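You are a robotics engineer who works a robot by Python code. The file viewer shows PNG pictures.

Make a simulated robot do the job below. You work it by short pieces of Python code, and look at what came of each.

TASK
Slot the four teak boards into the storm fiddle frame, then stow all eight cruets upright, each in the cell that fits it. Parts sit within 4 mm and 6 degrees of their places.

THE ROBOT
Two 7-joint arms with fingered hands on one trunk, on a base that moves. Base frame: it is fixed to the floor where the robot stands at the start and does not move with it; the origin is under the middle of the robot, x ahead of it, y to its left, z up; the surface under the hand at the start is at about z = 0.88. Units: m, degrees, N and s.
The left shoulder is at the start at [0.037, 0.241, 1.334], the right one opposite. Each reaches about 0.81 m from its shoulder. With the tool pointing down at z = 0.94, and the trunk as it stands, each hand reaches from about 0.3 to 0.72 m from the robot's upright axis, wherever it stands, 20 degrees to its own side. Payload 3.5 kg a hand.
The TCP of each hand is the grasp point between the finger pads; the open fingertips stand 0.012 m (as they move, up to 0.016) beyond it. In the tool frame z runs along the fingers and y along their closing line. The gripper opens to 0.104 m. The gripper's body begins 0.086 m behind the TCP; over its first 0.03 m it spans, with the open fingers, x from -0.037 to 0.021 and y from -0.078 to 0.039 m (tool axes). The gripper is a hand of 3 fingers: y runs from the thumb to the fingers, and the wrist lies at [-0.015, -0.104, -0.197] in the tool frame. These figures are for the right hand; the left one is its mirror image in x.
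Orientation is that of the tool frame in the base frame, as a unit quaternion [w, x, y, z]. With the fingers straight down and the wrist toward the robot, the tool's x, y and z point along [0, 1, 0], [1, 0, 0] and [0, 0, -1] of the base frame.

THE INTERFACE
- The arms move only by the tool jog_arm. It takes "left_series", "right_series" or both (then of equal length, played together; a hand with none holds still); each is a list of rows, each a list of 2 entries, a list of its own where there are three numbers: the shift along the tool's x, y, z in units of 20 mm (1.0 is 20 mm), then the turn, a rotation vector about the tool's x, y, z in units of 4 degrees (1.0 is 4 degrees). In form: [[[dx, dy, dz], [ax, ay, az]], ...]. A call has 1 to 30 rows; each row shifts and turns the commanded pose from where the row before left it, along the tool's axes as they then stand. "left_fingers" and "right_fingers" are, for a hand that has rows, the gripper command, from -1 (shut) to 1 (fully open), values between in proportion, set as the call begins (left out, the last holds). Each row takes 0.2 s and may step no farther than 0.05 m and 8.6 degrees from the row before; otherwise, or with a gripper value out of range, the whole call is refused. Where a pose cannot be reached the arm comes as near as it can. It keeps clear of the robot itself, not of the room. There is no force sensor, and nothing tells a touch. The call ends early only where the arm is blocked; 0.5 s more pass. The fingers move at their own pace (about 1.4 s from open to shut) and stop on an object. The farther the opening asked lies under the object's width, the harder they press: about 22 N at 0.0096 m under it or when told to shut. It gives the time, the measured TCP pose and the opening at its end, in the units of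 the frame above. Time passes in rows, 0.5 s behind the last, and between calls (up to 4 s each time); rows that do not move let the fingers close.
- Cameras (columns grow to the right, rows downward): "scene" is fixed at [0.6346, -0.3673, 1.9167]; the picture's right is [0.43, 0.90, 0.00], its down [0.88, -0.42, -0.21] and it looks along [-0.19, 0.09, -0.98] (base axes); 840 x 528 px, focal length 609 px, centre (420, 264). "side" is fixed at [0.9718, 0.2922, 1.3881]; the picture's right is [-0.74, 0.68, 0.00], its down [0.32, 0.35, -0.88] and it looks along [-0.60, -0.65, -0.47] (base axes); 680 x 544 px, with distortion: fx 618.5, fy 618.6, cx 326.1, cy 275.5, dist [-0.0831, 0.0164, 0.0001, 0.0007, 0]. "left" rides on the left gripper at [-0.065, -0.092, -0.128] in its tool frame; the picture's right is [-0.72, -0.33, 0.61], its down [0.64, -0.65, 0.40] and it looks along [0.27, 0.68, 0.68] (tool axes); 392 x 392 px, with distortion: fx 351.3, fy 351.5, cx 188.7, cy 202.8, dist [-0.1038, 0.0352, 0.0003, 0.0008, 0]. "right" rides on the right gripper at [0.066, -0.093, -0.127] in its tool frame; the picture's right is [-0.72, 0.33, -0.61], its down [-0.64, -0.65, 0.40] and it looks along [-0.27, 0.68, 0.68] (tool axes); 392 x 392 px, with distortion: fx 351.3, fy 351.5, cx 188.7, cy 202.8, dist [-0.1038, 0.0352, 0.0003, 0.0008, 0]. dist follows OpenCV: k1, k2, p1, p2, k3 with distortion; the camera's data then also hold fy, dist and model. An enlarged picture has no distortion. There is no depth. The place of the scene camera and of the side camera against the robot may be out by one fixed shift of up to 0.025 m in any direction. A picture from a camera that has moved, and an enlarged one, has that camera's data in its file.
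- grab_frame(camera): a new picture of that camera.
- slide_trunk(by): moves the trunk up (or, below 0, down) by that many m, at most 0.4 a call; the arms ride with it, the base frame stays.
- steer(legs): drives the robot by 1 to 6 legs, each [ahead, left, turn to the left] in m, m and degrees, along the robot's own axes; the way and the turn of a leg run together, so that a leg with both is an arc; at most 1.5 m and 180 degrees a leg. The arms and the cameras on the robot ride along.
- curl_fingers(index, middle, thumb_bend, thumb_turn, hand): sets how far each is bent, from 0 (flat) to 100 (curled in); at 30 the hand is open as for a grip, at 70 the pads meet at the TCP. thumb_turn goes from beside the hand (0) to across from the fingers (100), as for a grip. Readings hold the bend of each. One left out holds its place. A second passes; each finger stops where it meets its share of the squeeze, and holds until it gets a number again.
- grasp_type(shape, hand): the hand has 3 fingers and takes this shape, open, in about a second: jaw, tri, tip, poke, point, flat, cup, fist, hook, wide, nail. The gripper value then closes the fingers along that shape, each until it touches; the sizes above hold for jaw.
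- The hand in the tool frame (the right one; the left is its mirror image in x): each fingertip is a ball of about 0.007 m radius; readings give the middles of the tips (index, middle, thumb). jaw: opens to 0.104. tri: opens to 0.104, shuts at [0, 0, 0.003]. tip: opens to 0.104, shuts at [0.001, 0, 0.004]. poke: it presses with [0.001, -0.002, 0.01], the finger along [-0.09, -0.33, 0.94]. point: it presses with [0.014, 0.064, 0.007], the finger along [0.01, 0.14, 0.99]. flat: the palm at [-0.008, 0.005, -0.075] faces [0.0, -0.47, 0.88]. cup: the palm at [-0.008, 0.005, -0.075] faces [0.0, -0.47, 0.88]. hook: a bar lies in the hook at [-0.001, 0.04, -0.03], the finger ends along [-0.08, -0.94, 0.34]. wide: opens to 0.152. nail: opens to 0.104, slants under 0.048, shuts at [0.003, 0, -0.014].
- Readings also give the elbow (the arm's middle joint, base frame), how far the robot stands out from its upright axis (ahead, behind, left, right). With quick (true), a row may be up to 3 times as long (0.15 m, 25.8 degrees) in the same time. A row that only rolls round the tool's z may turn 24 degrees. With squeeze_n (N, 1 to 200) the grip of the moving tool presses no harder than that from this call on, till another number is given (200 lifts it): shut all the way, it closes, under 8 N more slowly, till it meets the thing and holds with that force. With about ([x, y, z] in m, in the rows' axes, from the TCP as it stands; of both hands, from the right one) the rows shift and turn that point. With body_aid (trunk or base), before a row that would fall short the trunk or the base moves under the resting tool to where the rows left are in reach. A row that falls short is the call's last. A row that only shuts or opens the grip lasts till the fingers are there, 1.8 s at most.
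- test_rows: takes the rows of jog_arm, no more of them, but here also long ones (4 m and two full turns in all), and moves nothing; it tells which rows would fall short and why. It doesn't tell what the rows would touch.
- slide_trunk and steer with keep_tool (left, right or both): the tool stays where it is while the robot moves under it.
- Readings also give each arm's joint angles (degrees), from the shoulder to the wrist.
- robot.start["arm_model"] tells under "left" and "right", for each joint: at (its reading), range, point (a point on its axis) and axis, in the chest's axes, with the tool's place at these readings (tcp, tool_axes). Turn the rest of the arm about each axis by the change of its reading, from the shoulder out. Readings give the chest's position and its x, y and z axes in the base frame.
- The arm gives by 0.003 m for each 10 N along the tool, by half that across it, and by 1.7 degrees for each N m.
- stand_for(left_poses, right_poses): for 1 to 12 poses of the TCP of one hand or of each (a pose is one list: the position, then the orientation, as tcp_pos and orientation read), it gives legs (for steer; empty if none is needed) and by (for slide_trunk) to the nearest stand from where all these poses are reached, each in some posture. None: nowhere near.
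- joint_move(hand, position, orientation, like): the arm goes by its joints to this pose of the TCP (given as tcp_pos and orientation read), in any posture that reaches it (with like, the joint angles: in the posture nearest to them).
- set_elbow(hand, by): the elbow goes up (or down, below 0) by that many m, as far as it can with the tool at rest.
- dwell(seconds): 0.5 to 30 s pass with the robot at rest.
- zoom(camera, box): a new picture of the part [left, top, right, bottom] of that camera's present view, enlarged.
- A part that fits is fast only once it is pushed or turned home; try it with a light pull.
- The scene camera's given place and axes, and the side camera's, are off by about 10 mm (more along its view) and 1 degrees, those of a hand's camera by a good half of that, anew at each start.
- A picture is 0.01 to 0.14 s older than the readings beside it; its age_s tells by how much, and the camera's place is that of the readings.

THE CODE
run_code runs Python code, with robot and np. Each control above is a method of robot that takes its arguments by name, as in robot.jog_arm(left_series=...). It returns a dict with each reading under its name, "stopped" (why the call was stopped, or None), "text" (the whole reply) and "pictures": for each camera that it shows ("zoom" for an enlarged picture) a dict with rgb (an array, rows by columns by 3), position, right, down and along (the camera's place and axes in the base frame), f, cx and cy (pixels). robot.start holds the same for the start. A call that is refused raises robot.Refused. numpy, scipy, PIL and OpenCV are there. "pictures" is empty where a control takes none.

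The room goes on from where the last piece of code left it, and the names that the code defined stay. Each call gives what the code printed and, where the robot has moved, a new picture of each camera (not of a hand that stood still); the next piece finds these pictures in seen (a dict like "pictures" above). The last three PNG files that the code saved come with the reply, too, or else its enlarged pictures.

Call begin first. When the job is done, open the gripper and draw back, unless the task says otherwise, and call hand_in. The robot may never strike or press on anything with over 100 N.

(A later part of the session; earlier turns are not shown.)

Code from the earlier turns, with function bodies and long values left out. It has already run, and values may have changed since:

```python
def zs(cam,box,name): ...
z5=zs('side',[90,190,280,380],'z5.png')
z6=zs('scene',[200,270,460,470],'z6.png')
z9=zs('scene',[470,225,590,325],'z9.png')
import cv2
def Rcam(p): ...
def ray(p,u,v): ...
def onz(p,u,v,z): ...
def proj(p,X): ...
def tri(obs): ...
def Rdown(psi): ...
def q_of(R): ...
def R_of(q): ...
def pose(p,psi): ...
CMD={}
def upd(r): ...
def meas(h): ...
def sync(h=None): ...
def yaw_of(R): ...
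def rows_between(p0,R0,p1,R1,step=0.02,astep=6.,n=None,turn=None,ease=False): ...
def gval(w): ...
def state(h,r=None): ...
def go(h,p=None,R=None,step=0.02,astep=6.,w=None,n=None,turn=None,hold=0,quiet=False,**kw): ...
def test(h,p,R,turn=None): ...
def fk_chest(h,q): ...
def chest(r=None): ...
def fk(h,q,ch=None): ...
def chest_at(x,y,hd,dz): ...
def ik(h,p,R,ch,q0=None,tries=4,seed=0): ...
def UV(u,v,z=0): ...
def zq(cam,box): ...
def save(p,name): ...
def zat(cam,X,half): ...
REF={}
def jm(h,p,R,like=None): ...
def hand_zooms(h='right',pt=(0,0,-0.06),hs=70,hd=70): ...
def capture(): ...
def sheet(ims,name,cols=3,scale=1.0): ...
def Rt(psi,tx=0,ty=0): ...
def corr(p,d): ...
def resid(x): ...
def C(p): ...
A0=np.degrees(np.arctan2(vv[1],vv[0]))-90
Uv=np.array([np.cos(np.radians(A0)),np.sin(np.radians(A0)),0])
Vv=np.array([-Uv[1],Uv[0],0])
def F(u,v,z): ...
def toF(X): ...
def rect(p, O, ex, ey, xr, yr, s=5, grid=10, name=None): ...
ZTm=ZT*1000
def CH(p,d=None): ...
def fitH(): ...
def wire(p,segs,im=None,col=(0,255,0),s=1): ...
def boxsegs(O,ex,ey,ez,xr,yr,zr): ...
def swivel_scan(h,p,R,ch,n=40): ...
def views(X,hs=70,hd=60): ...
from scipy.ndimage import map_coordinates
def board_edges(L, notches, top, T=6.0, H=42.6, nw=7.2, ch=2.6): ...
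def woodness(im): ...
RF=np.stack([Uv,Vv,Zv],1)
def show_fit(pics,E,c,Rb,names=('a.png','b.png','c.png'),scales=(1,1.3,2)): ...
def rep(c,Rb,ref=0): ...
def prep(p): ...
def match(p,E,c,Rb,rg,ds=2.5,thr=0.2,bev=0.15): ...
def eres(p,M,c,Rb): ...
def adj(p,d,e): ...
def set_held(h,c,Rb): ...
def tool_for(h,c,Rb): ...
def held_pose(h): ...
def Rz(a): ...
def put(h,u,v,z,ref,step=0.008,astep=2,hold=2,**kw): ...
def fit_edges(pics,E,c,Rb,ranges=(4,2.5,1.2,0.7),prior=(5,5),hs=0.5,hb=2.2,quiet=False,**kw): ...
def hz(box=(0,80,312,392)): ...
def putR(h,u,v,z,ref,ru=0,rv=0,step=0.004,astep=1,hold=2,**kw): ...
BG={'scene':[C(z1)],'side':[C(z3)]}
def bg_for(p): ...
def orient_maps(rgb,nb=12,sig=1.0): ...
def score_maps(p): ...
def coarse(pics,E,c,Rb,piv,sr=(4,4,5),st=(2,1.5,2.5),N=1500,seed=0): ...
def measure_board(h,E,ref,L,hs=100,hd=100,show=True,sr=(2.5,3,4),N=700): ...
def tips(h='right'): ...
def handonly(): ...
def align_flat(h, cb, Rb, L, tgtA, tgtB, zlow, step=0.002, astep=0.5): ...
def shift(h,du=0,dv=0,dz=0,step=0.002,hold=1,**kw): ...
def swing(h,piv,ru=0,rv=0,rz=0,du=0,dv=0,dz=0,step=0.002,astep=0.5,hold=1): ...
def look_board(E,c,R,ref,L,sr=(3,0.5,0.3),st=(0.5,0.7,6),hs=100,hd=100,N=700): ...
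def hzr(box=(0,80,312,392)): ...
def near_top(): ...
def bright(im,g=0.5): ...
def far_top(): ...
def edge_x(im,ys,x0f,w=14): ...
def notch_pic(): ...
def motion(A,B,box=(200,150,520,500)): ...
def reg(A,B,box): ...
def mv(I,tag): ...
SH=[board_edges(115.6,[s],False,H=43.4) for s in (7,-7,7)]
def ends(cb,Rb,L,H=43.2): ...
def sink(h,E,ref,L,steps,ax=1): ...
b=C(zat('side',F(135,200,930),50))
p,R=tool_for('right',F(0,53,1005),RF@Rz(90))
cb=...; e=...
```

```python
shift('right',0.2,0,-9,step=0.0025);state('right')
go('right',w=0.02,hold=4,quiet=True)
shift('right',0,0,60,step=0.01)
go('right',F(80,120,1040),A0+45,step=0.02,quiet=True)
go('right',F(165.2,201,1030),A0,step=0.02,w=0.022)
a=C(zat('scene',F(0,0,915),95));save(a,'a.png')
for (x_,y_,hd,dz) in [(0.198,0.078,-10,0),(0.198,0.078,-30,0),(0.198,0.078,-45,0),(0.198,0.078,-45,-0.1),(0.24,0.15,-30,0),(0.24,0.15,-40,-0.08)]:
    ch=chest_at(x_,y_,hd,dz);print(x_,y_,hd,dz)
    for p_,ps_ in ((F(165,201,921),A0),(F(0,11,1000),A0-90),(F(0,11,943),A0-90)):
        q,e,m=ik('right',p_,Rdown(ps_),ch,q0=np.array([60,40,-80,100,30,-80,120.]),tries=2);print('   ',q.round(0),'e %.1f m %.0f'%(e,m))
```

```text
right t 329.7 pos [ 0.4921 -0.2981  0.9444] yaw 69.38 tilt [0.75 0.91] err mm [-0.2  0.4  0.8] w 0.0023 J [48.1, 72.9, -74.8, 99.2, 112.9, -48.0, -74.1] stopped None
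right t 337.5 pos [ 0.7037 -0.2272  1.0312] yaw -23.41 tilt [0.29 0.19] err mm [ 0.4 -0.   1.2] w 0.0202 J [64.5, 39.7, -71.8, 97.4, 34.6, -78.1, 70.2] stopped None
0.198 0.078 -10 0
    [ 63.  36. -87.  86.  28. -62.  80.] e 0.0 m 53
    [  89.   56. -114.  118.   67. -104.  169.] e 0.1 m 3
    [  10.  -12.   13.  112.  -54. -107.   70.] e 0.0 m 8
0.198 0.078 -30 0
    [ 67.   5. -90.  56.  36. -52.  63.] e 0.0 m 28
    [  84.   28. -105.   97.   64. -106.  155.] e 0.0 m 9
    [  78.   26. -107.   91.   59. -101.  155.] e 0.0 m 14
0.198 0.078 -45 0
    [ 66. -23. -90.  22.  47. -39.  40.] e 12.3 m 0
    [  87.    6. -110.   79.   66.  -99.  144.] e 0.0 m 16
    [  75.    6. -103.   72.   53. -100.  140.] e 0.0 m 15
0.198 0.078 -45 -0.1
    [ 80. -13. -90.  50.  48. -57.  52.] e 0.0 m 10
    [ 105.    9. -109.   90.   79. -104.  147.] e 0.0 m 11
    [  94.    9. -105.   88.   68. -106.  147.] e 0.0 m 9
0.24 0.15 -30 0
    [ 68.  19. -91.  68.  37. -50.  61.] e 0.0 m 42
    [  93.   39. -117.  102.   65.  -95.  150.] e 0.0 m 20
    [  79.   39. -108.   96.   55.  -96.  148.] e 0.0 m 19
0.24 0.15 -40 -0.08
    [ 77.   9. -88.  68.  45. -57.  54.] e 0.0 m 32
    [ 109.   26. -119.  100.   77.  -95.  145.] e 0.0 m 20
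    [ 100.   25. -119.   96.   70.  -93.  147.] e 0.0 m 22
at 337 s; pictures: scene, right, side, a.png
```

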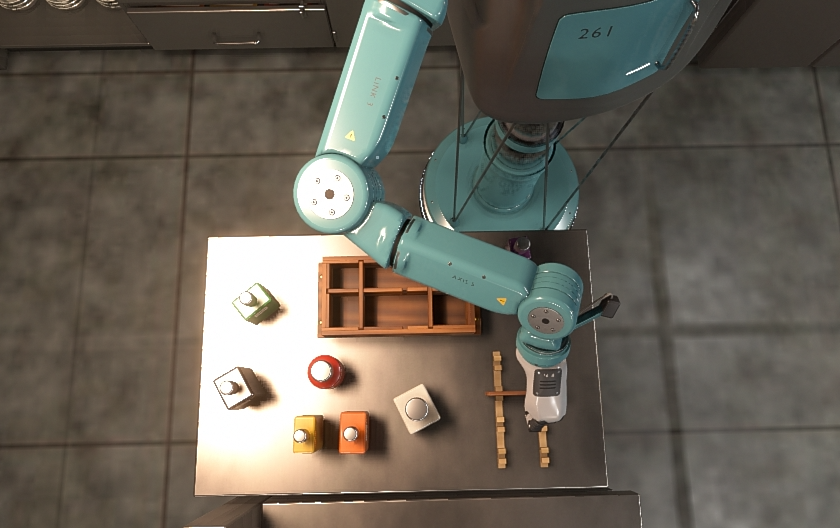

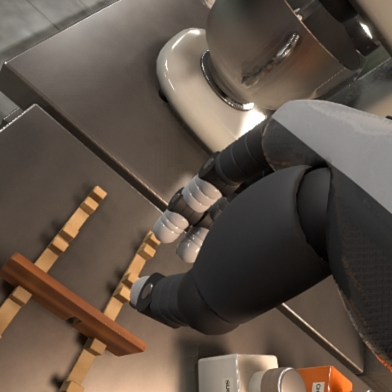

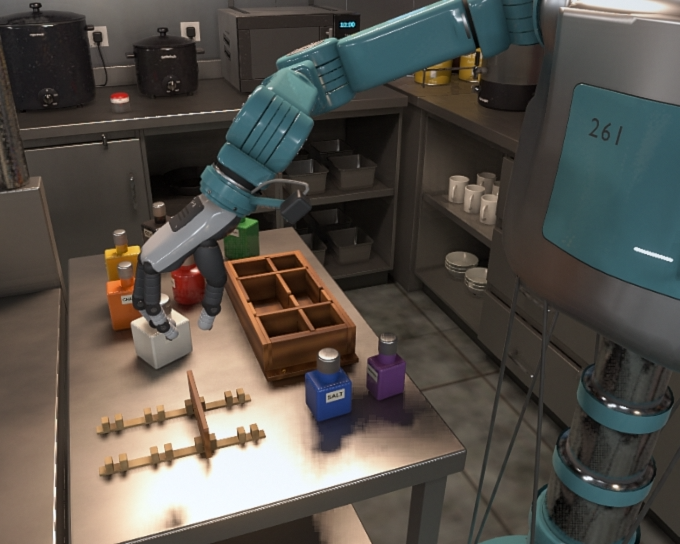

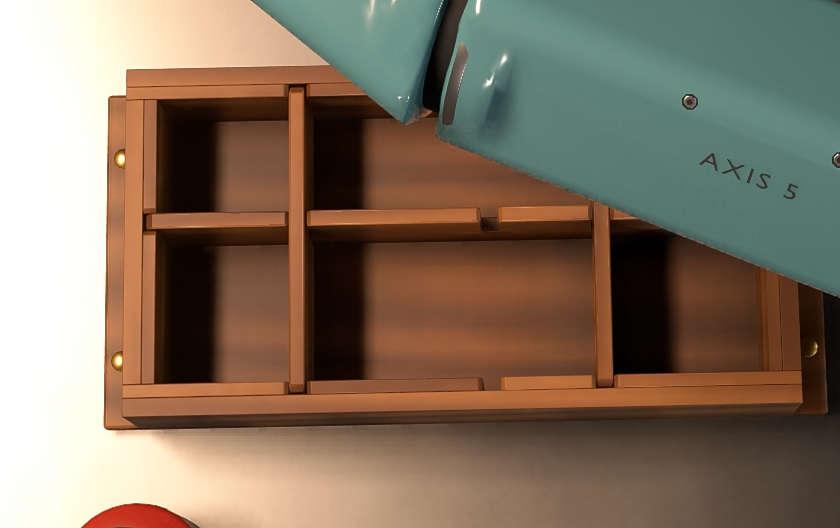

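```python
r=upd(robot.steer(legs=[[0.02,0.06,0],[0,0,-20]],keep_tool='right'))
print(r['robot x, y, heading'],r['stopped'],r['left_tcp_pos']);state('right');sync()
go('right',F(165.2,201,990),A0,step=0.012,hold=1)
test('right',F(0,11,1000),A0-90)
```

```text
[0.2239, 0.1328, -29.9] None [0.7397, 0.2995, 1.2191]
right t 342.4 pos [ 0.7036 -0.2258  1.0301] yaw -23.16 tilt [0.1  0.06] err mm [0.3 1.4 0.1] w 0.0202 J [69.3, 19.5, -74.6, 78.1, 38.2, -68.3, 53.6] stopped None
right t 343.5 pos [ 0.7025 -0.2265  0.9912] yaw -23.26 tilt [0. 0.] err mm [-0.8  0.7  1.2] w 0.0202 J [65.7, 18.3, -75.6, 74.2, 35.1, -63.7, 53.8] stopped None
every row is in reach
right fingertips at the last pose, as now bent (base frame): [[0.475, -0.356, 0.996], [0.46, -0.35, 0.996], [0.484, -0.32, 0.997]]
at 344 s; pictures: scene, right, left, side
```

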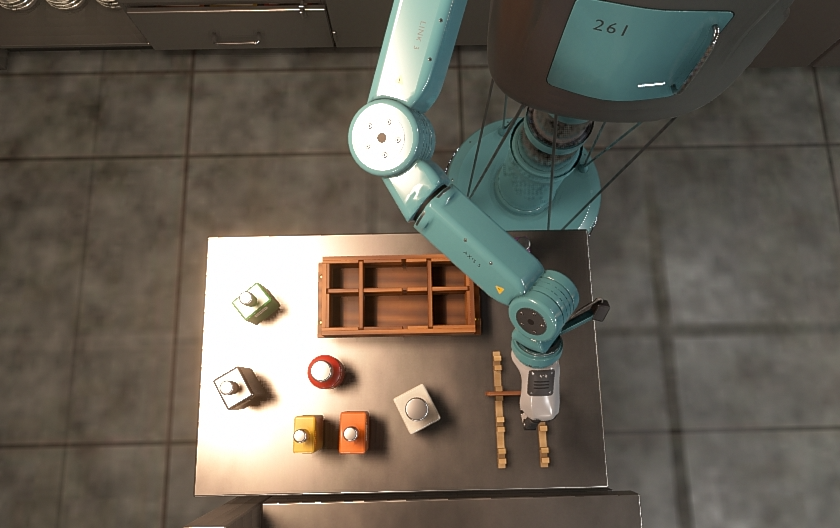

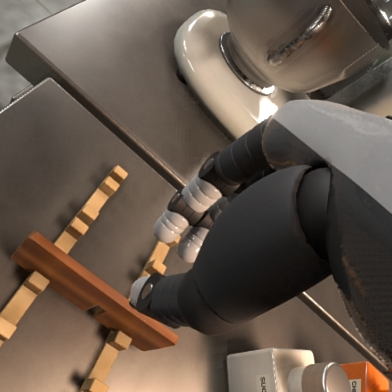

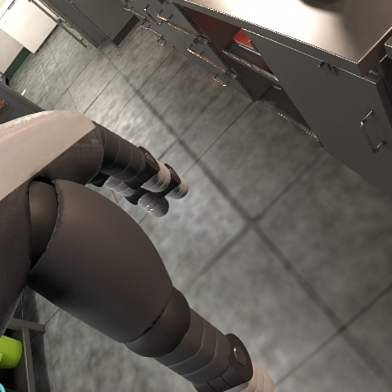

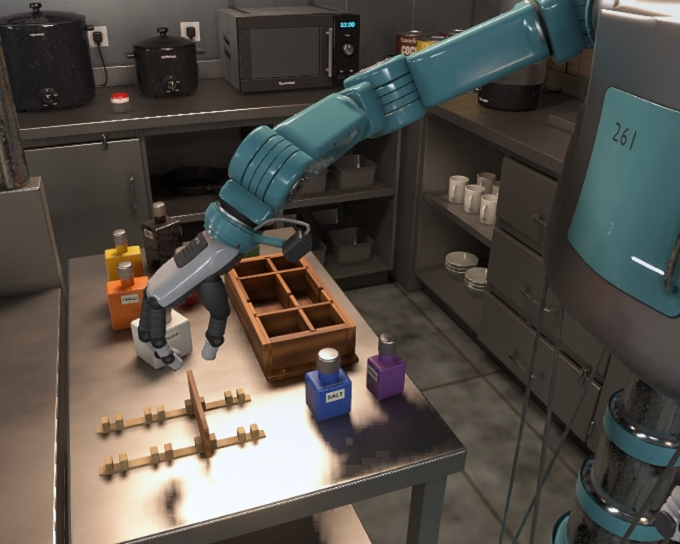

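```python
BG['scene']=[C(zat('scene',F(0,0,915),95))];BG['side']=[C(zat('side',F(0,0,915),100))]
go('right',F(165.2,201,945),A0,step=0.012,hold=1)
go('right',F(165.2,201,921),A0,step=0.006,hold=1)
go('right',w=0.011,hold=2,quiet=True)
go('right',w=0.0,hold=7,squeeze_n=8);tips()
go('right',F(165.2,201,940),A0,step=0.005,quiet=True)
go('right',F(165.2,201,985),A0,step=0.012,hold=1);tips()
set_held('right',F(165.2,200.4,904+64),RF)
cb,Rb,e=measure_board('right',SH[1],0,115.6,hs=70,hd=70)
```

```text
right t 344.7 pos [ 0.7034 -0.226   0.9443] yaw -23.16 tilt [0.13 0.22] err mm [ 0.1  1.2 -0.7] w 0.0202 J [61.8, 16.0, -76.4, 67.9, 31.8, -57.8, 53.8] stopped None
right t 346.0 pos [ 0.7024 -0.2272  0.9216] yaw -23.16 tilt [0.13 0.22] err mm [-0.9 -0.   0.6] w 0.0202 J [59.9, 14.5, -76.7, 64.0, 30.3, -54.4, 53.6] stopped None
right t 349.6 pos [ 0.7023 -0.2274  0.9214] yaw -23.16 tilt [0.13 0.22] err mm [-1.  -0.2  0.4] w 0.0036 J [59.9, 14.5, -76.7, 64.0, 30.3, -54.4, 53.7] stopped None
   tips [[0.0062, 0.0073, 0.0037], [-0.0107, 0.0081, 0.0029], [0.0002, -0.0079, 0.0034]] 0.0036 [70.0, 70.0, 69.0, 100.0]
right t 351.9 pos [ 0.7028 -0.2277  0.9863] yaw -23.16 tilt [ 0.06 -0.1 ] err mm [-0.5 -0.5  1.3] w 0.0036 J [65.0, 18.1, -75.4, 73.7, 34.5, -63.1, 53.7] stopped None
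   tips [[0.0062, 0.0073, 0.0037], [-0.0107, 0.0081, 0.0029], [0.0002, -0.0079, 0.0034]] 0.0036 [70.0, 70.0, 69.0, 100.0]
coarse [-0.1 -1.   1.   0.2  1.3  0. ] score 6.25
fit pts [(102, 108), (95, 95)] rms 0.09 handshift [0. 0. 0.]
centre [164.65 199.87 969.06] rot about u,v,z [-0.69  1.75  0.19]
   lower corners [array([164.2, 141.8, 948.2]), array([163.8, 257.4, 946.8])]
   tips [[0.0062, 0.0073, 0.0037], [-0.0107, 0.0081, 0.0029], [0.0002, -0.0079, 0.0034]] 0.0036 inhand [-1.1 -0.5 15.9] [ 1.8 -0.7 -0.2]
at 352 s; pictures: scene, right, side, a.png, b.png
```

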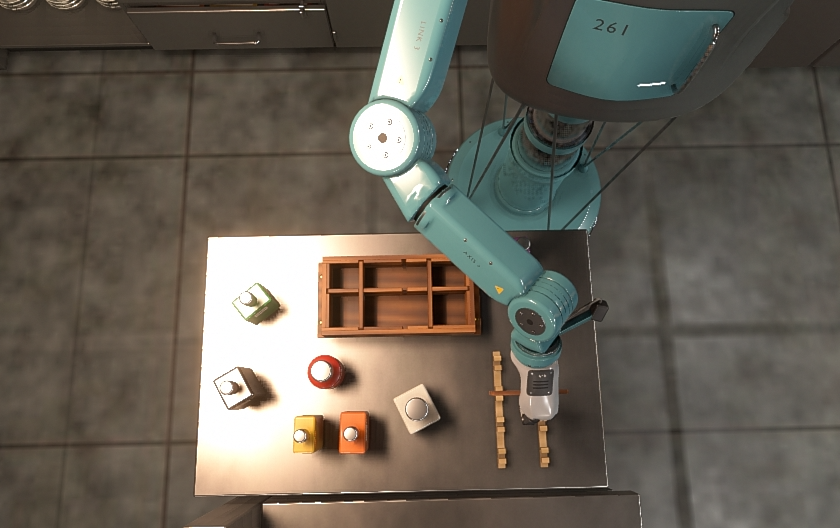

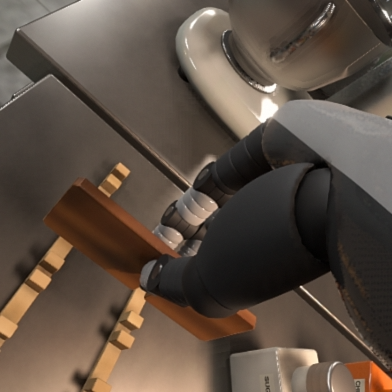

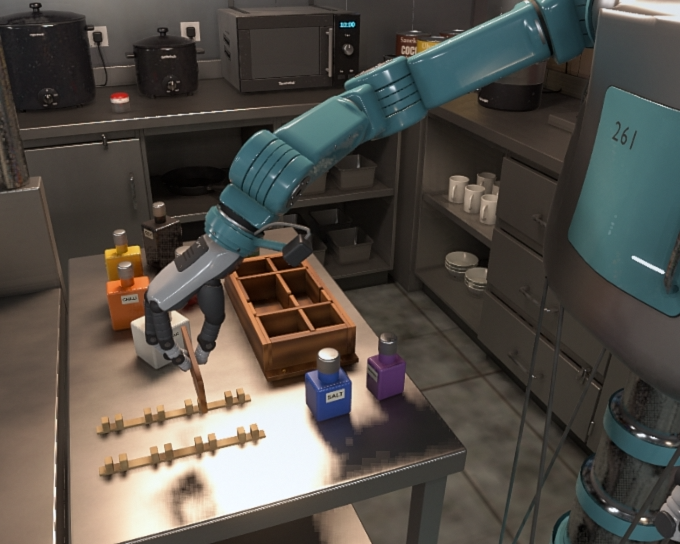

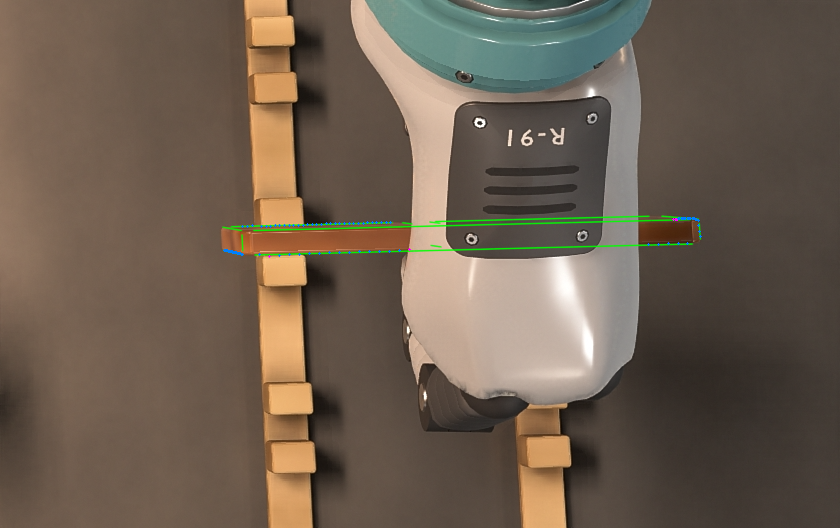

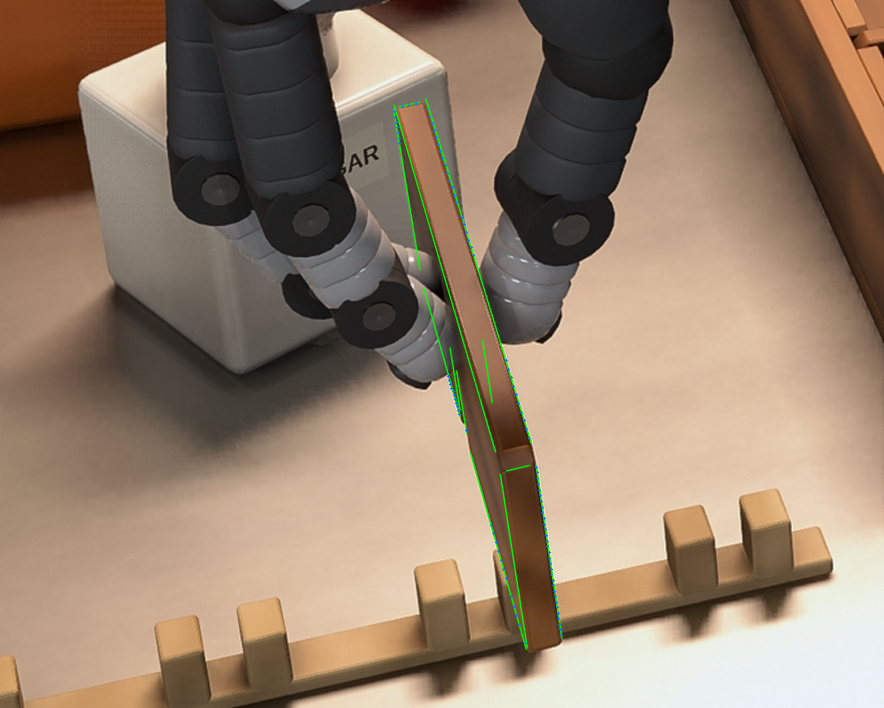

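```python
go('right',F(160,195,1035),A0,step=0.015,quiet=True)
go('right',F(60,70,1030),A0-40,step=0.02,astep=5,quiet=True)
p,R=tool_for('right',F(0,11.1,990),RF@Rz(-90));test('right',p,R);go('right',p,R,step=0.02,astep=5,quiet=True)
putR('right',0,11.1,962,-90,step=0.01)
cb,Rb,e=measure_board('right',SH[1],-90,115.6,hs=80,hd=70)
```

```text
every row is in reach
right fingertips at the last pose, as now bent (base frame): [[0.481, -0.347, 1.002], [0.465, -0.341, 1.003], [0.481, -0.33, 1.003]]
right t 359.1 pos [ 0.4775 -0.3371  0.9784] yaw -113.08 tilt [-1.86  0.03] err mm [-0.5  0.9  0.4] w 0.0036 J [68.3, 37.9, -88.8, 98.1, 45.8, -110.6, 143.2] stopped None
coarse [-0.6  0.6 -1.8  0.  -0.2  0.5] score 7.38
fit pts [(87, 88), (151, 172)] rms 0.14 handshift [0. 0. 0.]
centre [ -0.72  11.57 960.09] rot about u,v,z [ 0.15 -0.67  0.49]
   lower corners [array([-58.3,  11.1, 937.8]), array([ 57.3,  12.1, 939.2])]
   tips [[0.0062, 0.0073, 0.0037], [-0.0107, 0.0081, 0.0029], [0.0002, -0.0079, 0.0034]] 0.0036 inhand [-1.9 -1.1 17.8] [ 1.9 -0.  -0.7]
at 359 s; pictures: scene, right, side, a.png, b.png
```

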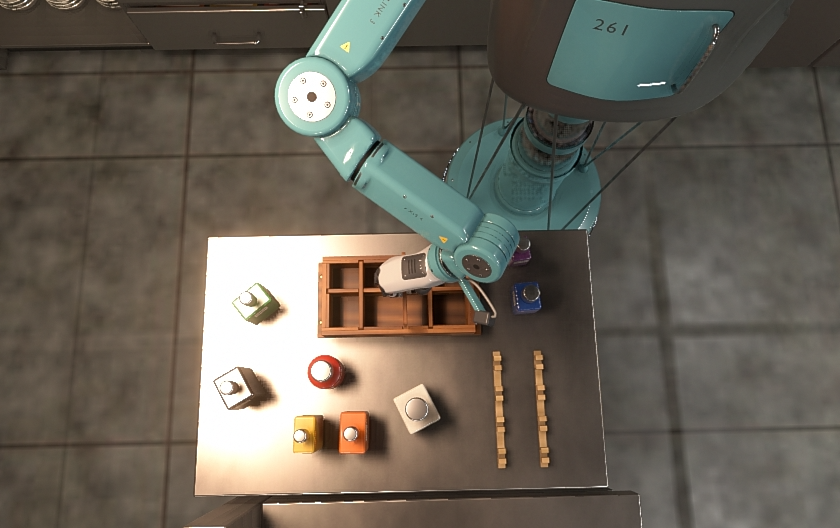

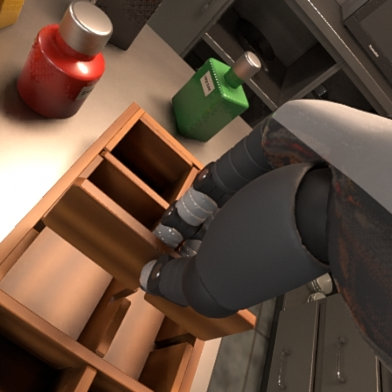

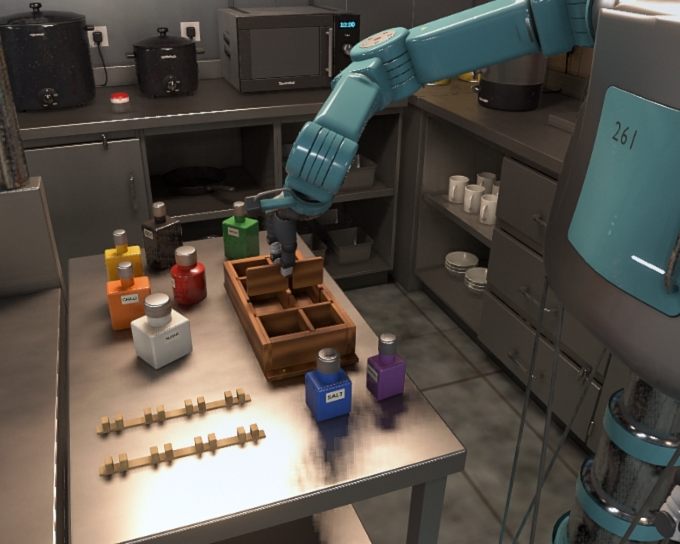

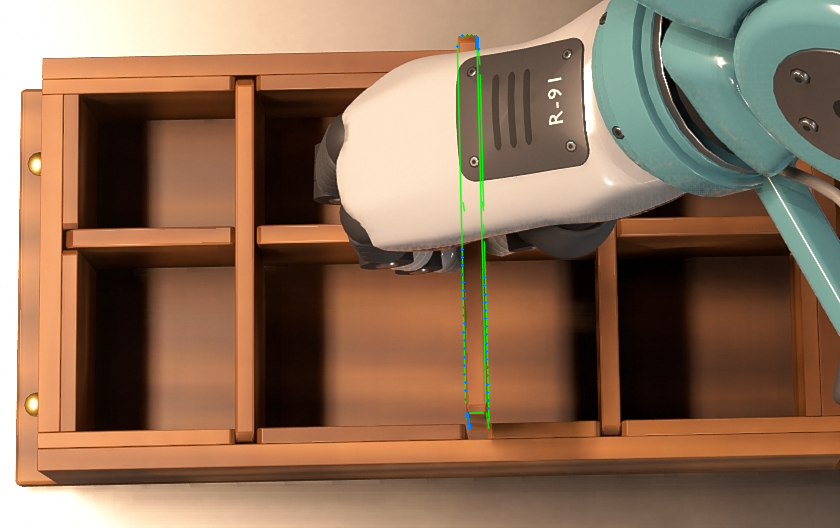

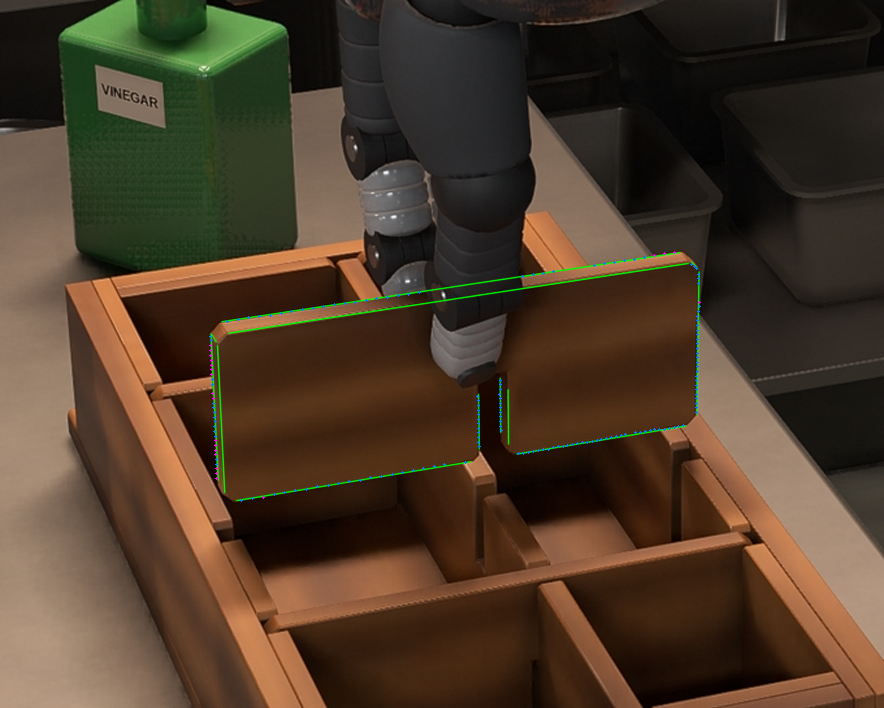

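```python
putR('right',-0.1,11.1,953,-90,step=0.002,astep=0.8)
cb,Rb,e=measure_board('right',SH[1],-90,115.6,hs=80,hd=70,show=False,sr=(1,1.2,1.2))
bot=toF(cb+Rb@np.array([0,0,-0.0217]));print(bot)
if abs(bot[0])<1.2 and abs(bot[1]-11.1)<1.2 and abs(e[2])<1:
    shift('right',-0.1-bot[0],11.1-bot[1],-1,step=0.002,hold=0);shift('right',0,0,-8,step=0.002)
    cb,Rb,e=measure_board('right',SH[1],-90,115.6,hs=80,hd=70,sr=(1,1.5,0.7),show=False)
    if abs(e[1])<2 and toF(cb)[2]<946:
        shift('right',0,0,-8,step=0.0025)
        cb,Rb,e=measure_board('right',SH[1],-90,115.6,hs=80,hd=70,sr=(1,1.5,0.7))
state('right')
```

```text
right t 360.4 pos [ 0.4783 -0.3377  0.9715] yaw -113.54 tilt [-1.66  0.46] err mm [-0.3  1.   0.6] w 0.0037 J [67.7, 37.2, -88.9, 96.2, 45.6, -110.0, 142.9] stopped None
coarse [ 0.3  0.  -0.2 -0.3 -0.   0.1] score 6.83
fit pts [(94, 96), (162, 175)] rms 0.15 handshift [0. 0. 0.]
centre [  0.29  11.07 952.78] rot about u,v,z [-0.06 -0.17  0.  ]
   lower corners [array([-57.4,  11. , 931. ]), array([ 58.2,  11.1, 931.4])]
   tips [[0.0065, 0.0068, 0.0023], [-0.0107, 0.0081, 0.0029], [0.0002, -0.0079, 0.0034]] 0.0037 inhand [-1.5 -1.1 18. ] [ 1.8  0.2 -0.7]
[  0.3556  11.0477 931.0807]
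coarse [ 0.6  0.5 -0.5 -2.2  0.1  0.3] score 5.65
fit pts [(70, 89), (107, 139)] rms 0.15 handshift [0. 0. 0.]
centre [  0.18  11.05 942.99] rot about u,v,z [-1.31 -0.2   0.41]
   lower corners [array([-57.5,  10.1, 921.2]), array([ 58.1,  11. , 921.6])]
   tips [[0.0065, 0.0068, 0.0023], [-0.0107, 0.0081, 0.0029], [0.0002, -0.0079, 0.0034]] 0.0037 inhand [-1.1 -1.  18.8] [ 0.6  0.2 -1.1]
coarse [-0.2  0.3  0.6 -0.9  0.4 -0.2] score 5.33
fit pts [(81, 97), (87, 102)] rms 0.14 handshift [0. 0. 0.]
centre [ -0.24  11.06 935.09] rot about u,v,z [-1.68 -0.29  0.4 ]
   lower corners [array([-57.9,  10. , 913.2]), array([ 57.7,  10.8, 913.8])]
   tips [[0.0065, 0.0068, 0.0023], [-0.0107, 0.0081, 0.0029], [0.0002, -0.0079, 0.0034]] 0.0037 inhand [-1.6 -1.  18.7] [ 0.2  0.3 -1.1]
right t 363.1 pos [ 0.4787 -0.338   0.9544] yaw -113.66 tilt [-1.68  0.35] err mm [0.5 0.5 0.5] w 0.0037 J [67.4, 36.5, -91.1, 94.4, 45.5, -107.6, 143.9] stopped None
at 363 s; pictures: scene, right, side, a.png, b.png
```

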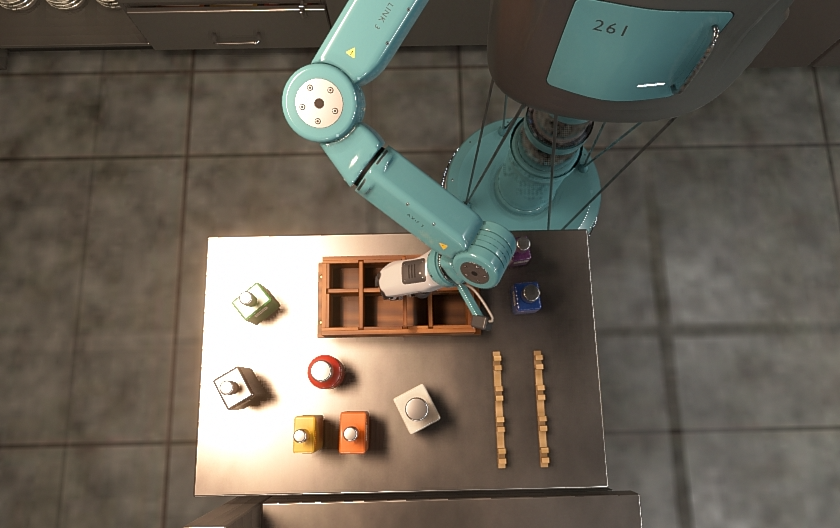

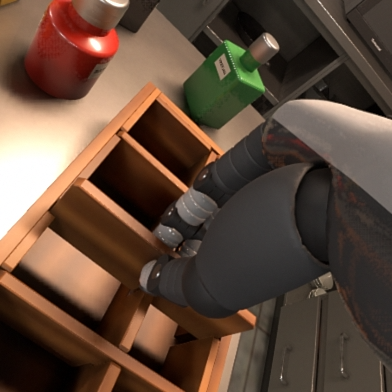

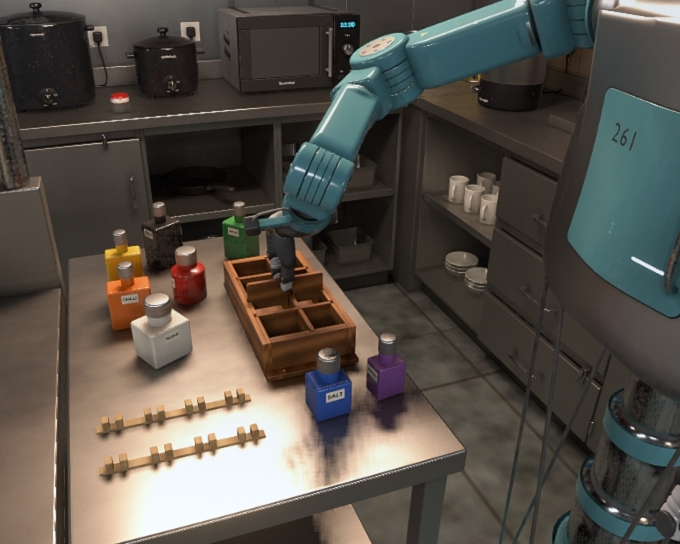

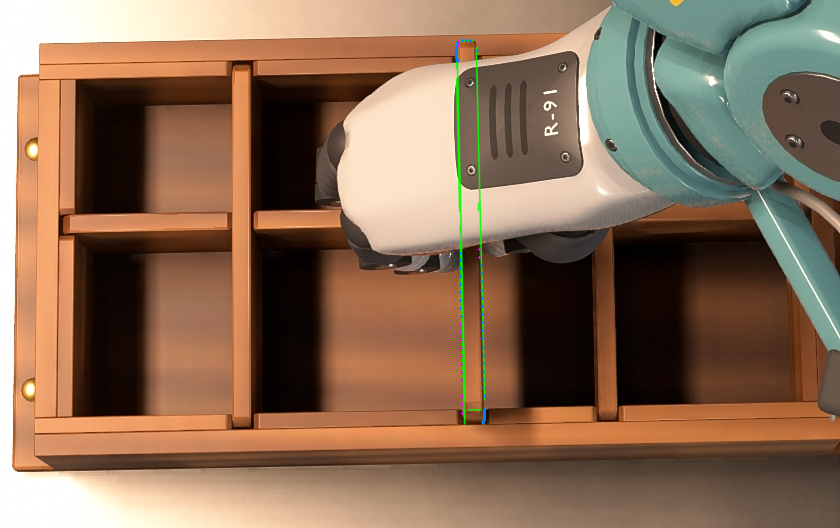

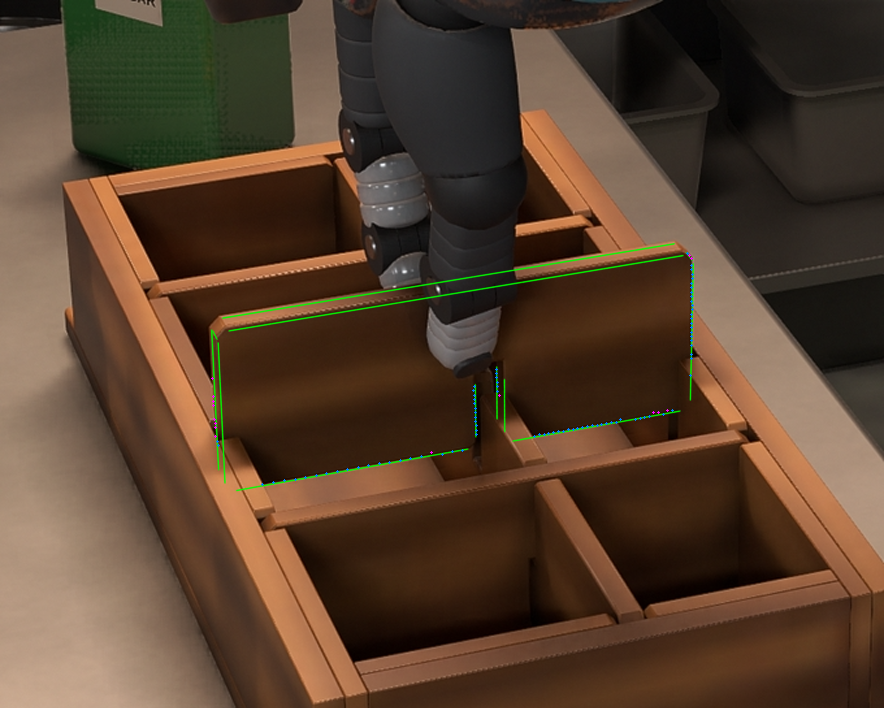

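```python
shift('right',0,0,-10,step=0.0025);state('right')
go('right',w=0.02,hold=4,quiet=True)
shift('right',0,0,70,step=0.01)
go('right',F(60,120,1060),A0-30,step=0.02,quiet=True)
go('right',F(170,260,1080),A0,step=0.02)
a=C(zat('scene',F(0,0,915),95));save(rect(a,F(0,0,ZTm),Vv,Uv,(-140,140),(-75,75),5),'a.png')
b=C(zat('side',F(0,0,915),85));save(b,'b.png')
```

```text
right t 364.4 pos [ 0.4783 -0.3386  0.9432] yaw -113.66 tilt [-1.66  0.46] err mm [ 0.1 -0.1 -0.7] w 0.0037 J [66.4, 35.8, -91.4, 93.0, 44.6, -106.5, 143.9] stopped None
right t 373.2 pos [ 0.73   -0.1744  1.0803] yaw -23.26 tilt [0.03 0.16] err mm [-0.8  0.3  0.3] w 0.0191 J [88.2, 12.1, -94.6, 74.6, 53.8, -65.0, 65.7] stopped None
at 373 s; pictures: scene, right, side, a.png, b.png
```

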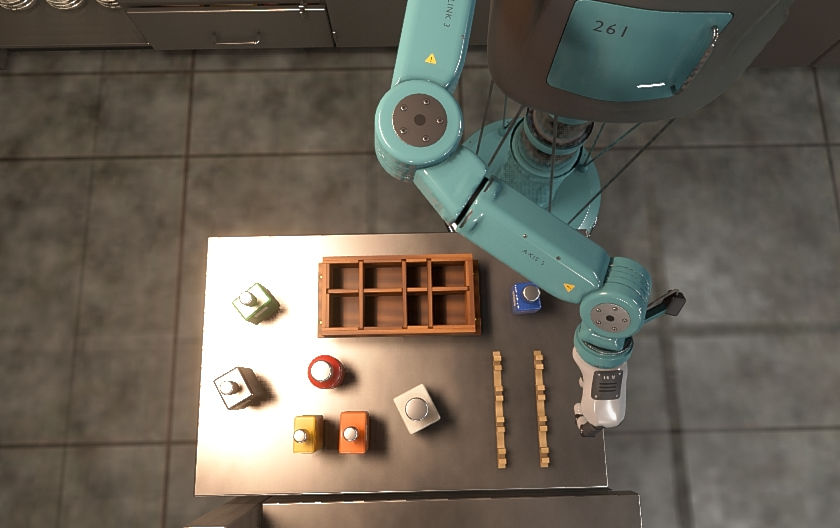

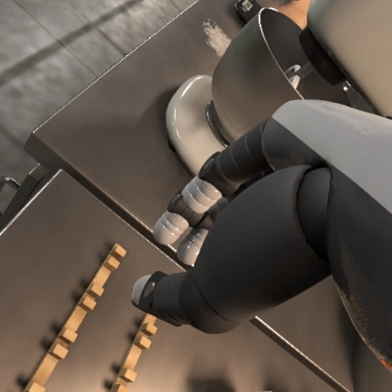

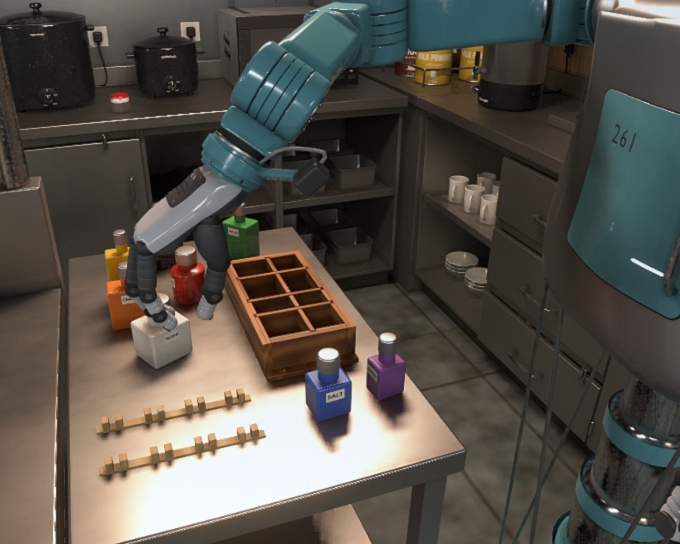

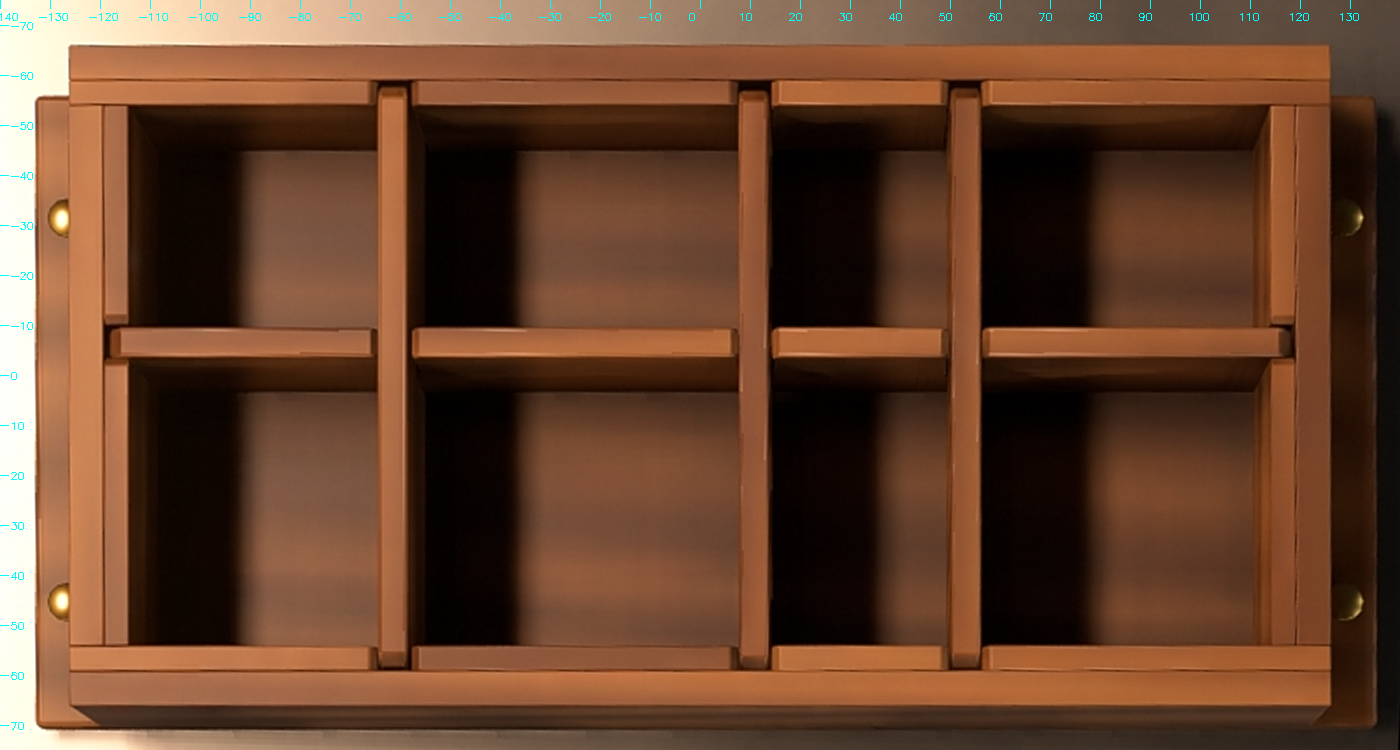

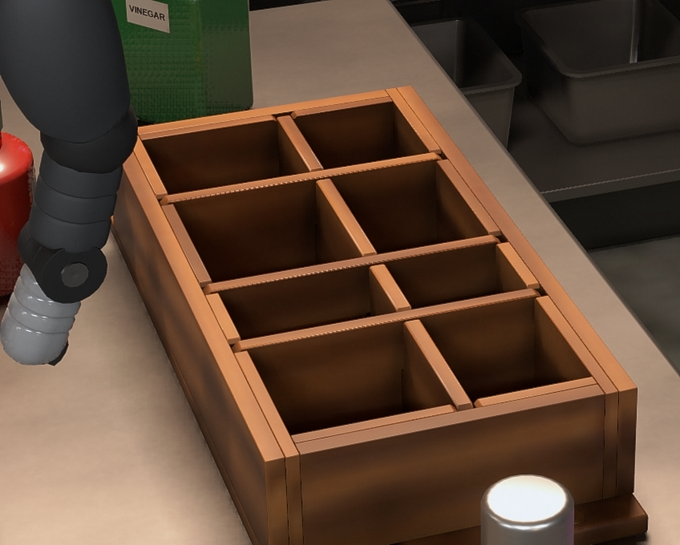

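```python
from scipy.spatial import ConvexHull
ZTAB=878.7
def body_pts(m):
    r=m['r']
    if m.get('round'):
        t=np.linspace(0,2*np.pi,20,endpoint=False);R_=m['a']/2-r
        return np.array([[R_*np.cos(x),R_*np.sin(x),z] for z in (r,m['h']-r) for x in t])
    return np.array([[sx*(m['a']/2-r),sy*(m['b']/2-r),z] for sx in(-1,1) for sy in(-1,1) for z in (r,m['h']-r)])
def cap_pts(m):
    t=np.linspace(0,2*np.pi,20,endpoint=False);R_=m['d']/2-2
    return np.array([[R_*np.cos(x),R_*np.sin(x),z] for z in (m['H']-m['ch']+2,m['H']-2) for x in t])
_lab={}
def lab(p):
    k=id(p['rgb'])
    if k not in _lab:
        if len(_lab)>40:_lab.clear()
        _lab[k]=(cv2.GaussianBlur(cv2.cvtColor((p['rgb']/255.).astype(np.float32)**0.7,cv2.COLOR_RGB2Lab),(0,0),0.9),p['rgb'])
    return _lab[k][0]
def hull_match(p,P,r,c,R,rg,ds=2.0,inside=None,zmin=None):
    L=lab(p);H,W=L.shape[:2];Pw=c+P@R.T/1000;uv=proj(p,Pw);hv=ConvexHull(uv).vertices;cen=uv.mean(0);M=[]
    for i,j in zip(hv,np.roll(hv,-1)):
        d=uv[j]-uv[i];ln=np.linalg.norm(d);pm=p['f']/((Pw[i]+Pw[j])/2-p['position']).dot(p['along'])/1000
        n=int(round(ln/pm/ds))
        if n<1: continue
        nn=np.array([-d[1],d[0]])/ln;nn*=np.sign(nn@(uv[i]-cen));K=max(2,rg*pm);s=np.arange(-K-2,K+2.01,0.5)
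        for t in (np.arange(n)+.5)/n:
            X=Pw[i]+t*(Pw[j]-Pw[i])
            if zmin is not None and X[2]*1000<zmin: continue
            q0=proj(p,X)[0]+nn*r*pm;q=q0+s[:,None]*nn-0.5
            if q.min()<1 or q[:,0].max()>W-2 or q[:,1].max()>H-2: continue
            V=np.stack([map_coordinates(L[...,k],[q[:,1],q[:,0]],order=1) for k in range(3)],1)
            sc=np.linalg.norm((V[4:]-V[:-4])*[1,1.5,1.5],axis=1)[2:-2];k=int(np.argmax(sc))
            if sc[k]<5 or k==0 or k==len(sc)-1: continue
            if inside is not None and not inside(V[max(0,k+4-6)]): continue
            den=sc[k-1]-2*sc[k]+sc[k+1];off=s[k+4]+(0.25*(sc[k-1]-sc[k+1])/den if den<0 else 0)
            M.append((i,j,t,*(q0+off*nn),*nn,pm))
    return np.array(M) if M else None
def hull_res(p,P,r,c,R,M):
    i=M[:,0].astype(int);j=M[:,1].astype(int);X=c+(P[i]+M[:,2:3]*(P[j]-P[i]))@R.T/1000
    return ((proj(p,X)-M[:,3:5])*M[:,5:7]).sum(1)/M[:,7]+r
def huetest(h0,tol=22,cmin=12):
    def f(v): 
        return np.hypot(v[1],v[2])>cmin and abs((np.degrees(np.arctan2(v[2],v[1]))-h0+180)%360-180)<tol
    return f
def draw_hull(im,p,P,r,c,R,s=1,col=(0,255,0)):
    Pw=c+P@R.T/1000;uv=proj(p,Pw);pm=p['f']/((Pw-p['position'])@p['along'])/1000;t=np.linspace(0,2*np.pi,16,endpoint=False)
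    Q=(uv[:,None]+r*pm[:,None,None]*np.c_[np.cos(t),np.sin(t)]).reshape(-1,2);Q=Q[ConvexHull(Q).vertices]
    cv2.polylines(im,[((Q*s-.5)*16).round().astype(np.int32)],True,col,1,cv2.LINE_AA,4)
def crop_draw(p,m,c,R,size=340,half=62,Ms=None):
    X=c+R@np.array([0,0,m['H']/2000]);u,v=proj(p,X)[0];pm=p['f']/((X-p['position'])@p['along'])/1000;s=size/(2*half*pm)
    q=dict(p);q['f']=p['f']*s;q['cx']=(p['cx']-u)*s+size/2;q['cy']=(p['cy']-v)*s+size/2
    im=cv2.warpAffine(p['rgb'],np.array([[s,0,size/2-u*s+.5*s-.5],[0,s,size/2-v*s+.5*s-.5]]),(size,size),flags=cv2.INTER_LINEAR)
    draw_hull(im,q,body_pts(m),m['r'],c,R);draw_hull(im,q,cap_pts(m),2,c,R,col=(0,255,255))
    if Ms is not None:
        for x in Ms: cv2.circle(im,(int((x[3]-u)*s+size/2),int((x[4]-v)*s+size/2)),1,(255,0,255),-1)
    return im
caps={'green':((z6,197,73),(z5,497,43)),'soy':((z6,147,311),(z5,267,44)),'yellow':((z6,340,438),(z5,154,122)),'orange':((z6,474,432),(z5,169,215)),'red':((z6,395,266),(z5,344,173)),'white':((z6,649,367),(z5,262,313)),'blue':((z9,428,359),(REF['sd_bp'],210,139)),'purple':((z9,386,97),(REF['sd_bp'],497,60))}
CR={}
init={'green':(40,54,68,20,40),'soy':(54,46,78,20,30),'yellow':(54,32,84,20,0),'orange':(62,40,64,22,0),'red':(54,54,52,34,0),'white':(62,54,55,36,27),'blue':(46,40,50,26,0),'purple':(40,32,50,22,7)}
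PIC={'green':('sc_g','sd_g'),'soy':('sc_s','sd_ys'),'yellow':('sc_yo','sd_ys'),'orange':('sc_yo','sd_ow'),'red':('sc_rw','sd_cr'),'white':('sc_rw','sd_ow'),'blue':('sc_bp','sd_bp'),'purple':('sc_bp','sd_bp')}
ims=[]
for n,(o1,o2) in caps.items():
    X=toF(tri([(C(o1[0]),*o1[1:]),(C(o2[0]),*o2[1:])])[0]);a_,b_,h_,d_,y_=init[n]
    CR[n]=dict(u=X[0],v=X[1],H=X[2]-ZTAB,a=a_,b=b_,h=h_,d=d_,ch=18,r=3,yaw=y_,round=n=='red');m=CR[n];print(n,X.round(1))
    ims+=[crop_draw(C(REF[k]),m,F(m['u'],m['v'],ZTAB),RF@Rz(m['yaw'])) for k in PIC[n]]
sheet(ims,'a.png',4)
```

```text
green [  10.  -238.1  980.4]
soy [ 148.2 -258.4  990.2]
yellow [ 220.3 -145.5  997. ]
orange [220.2 -73.1 975.5]
red [ 125.  -121.7  961.8]
white [186.2  27.6 966.3]
blue [  8.3 215.8 961. ]
purple [-73.8 207.6 960.7]
at 373 s; pictures: a.png
```

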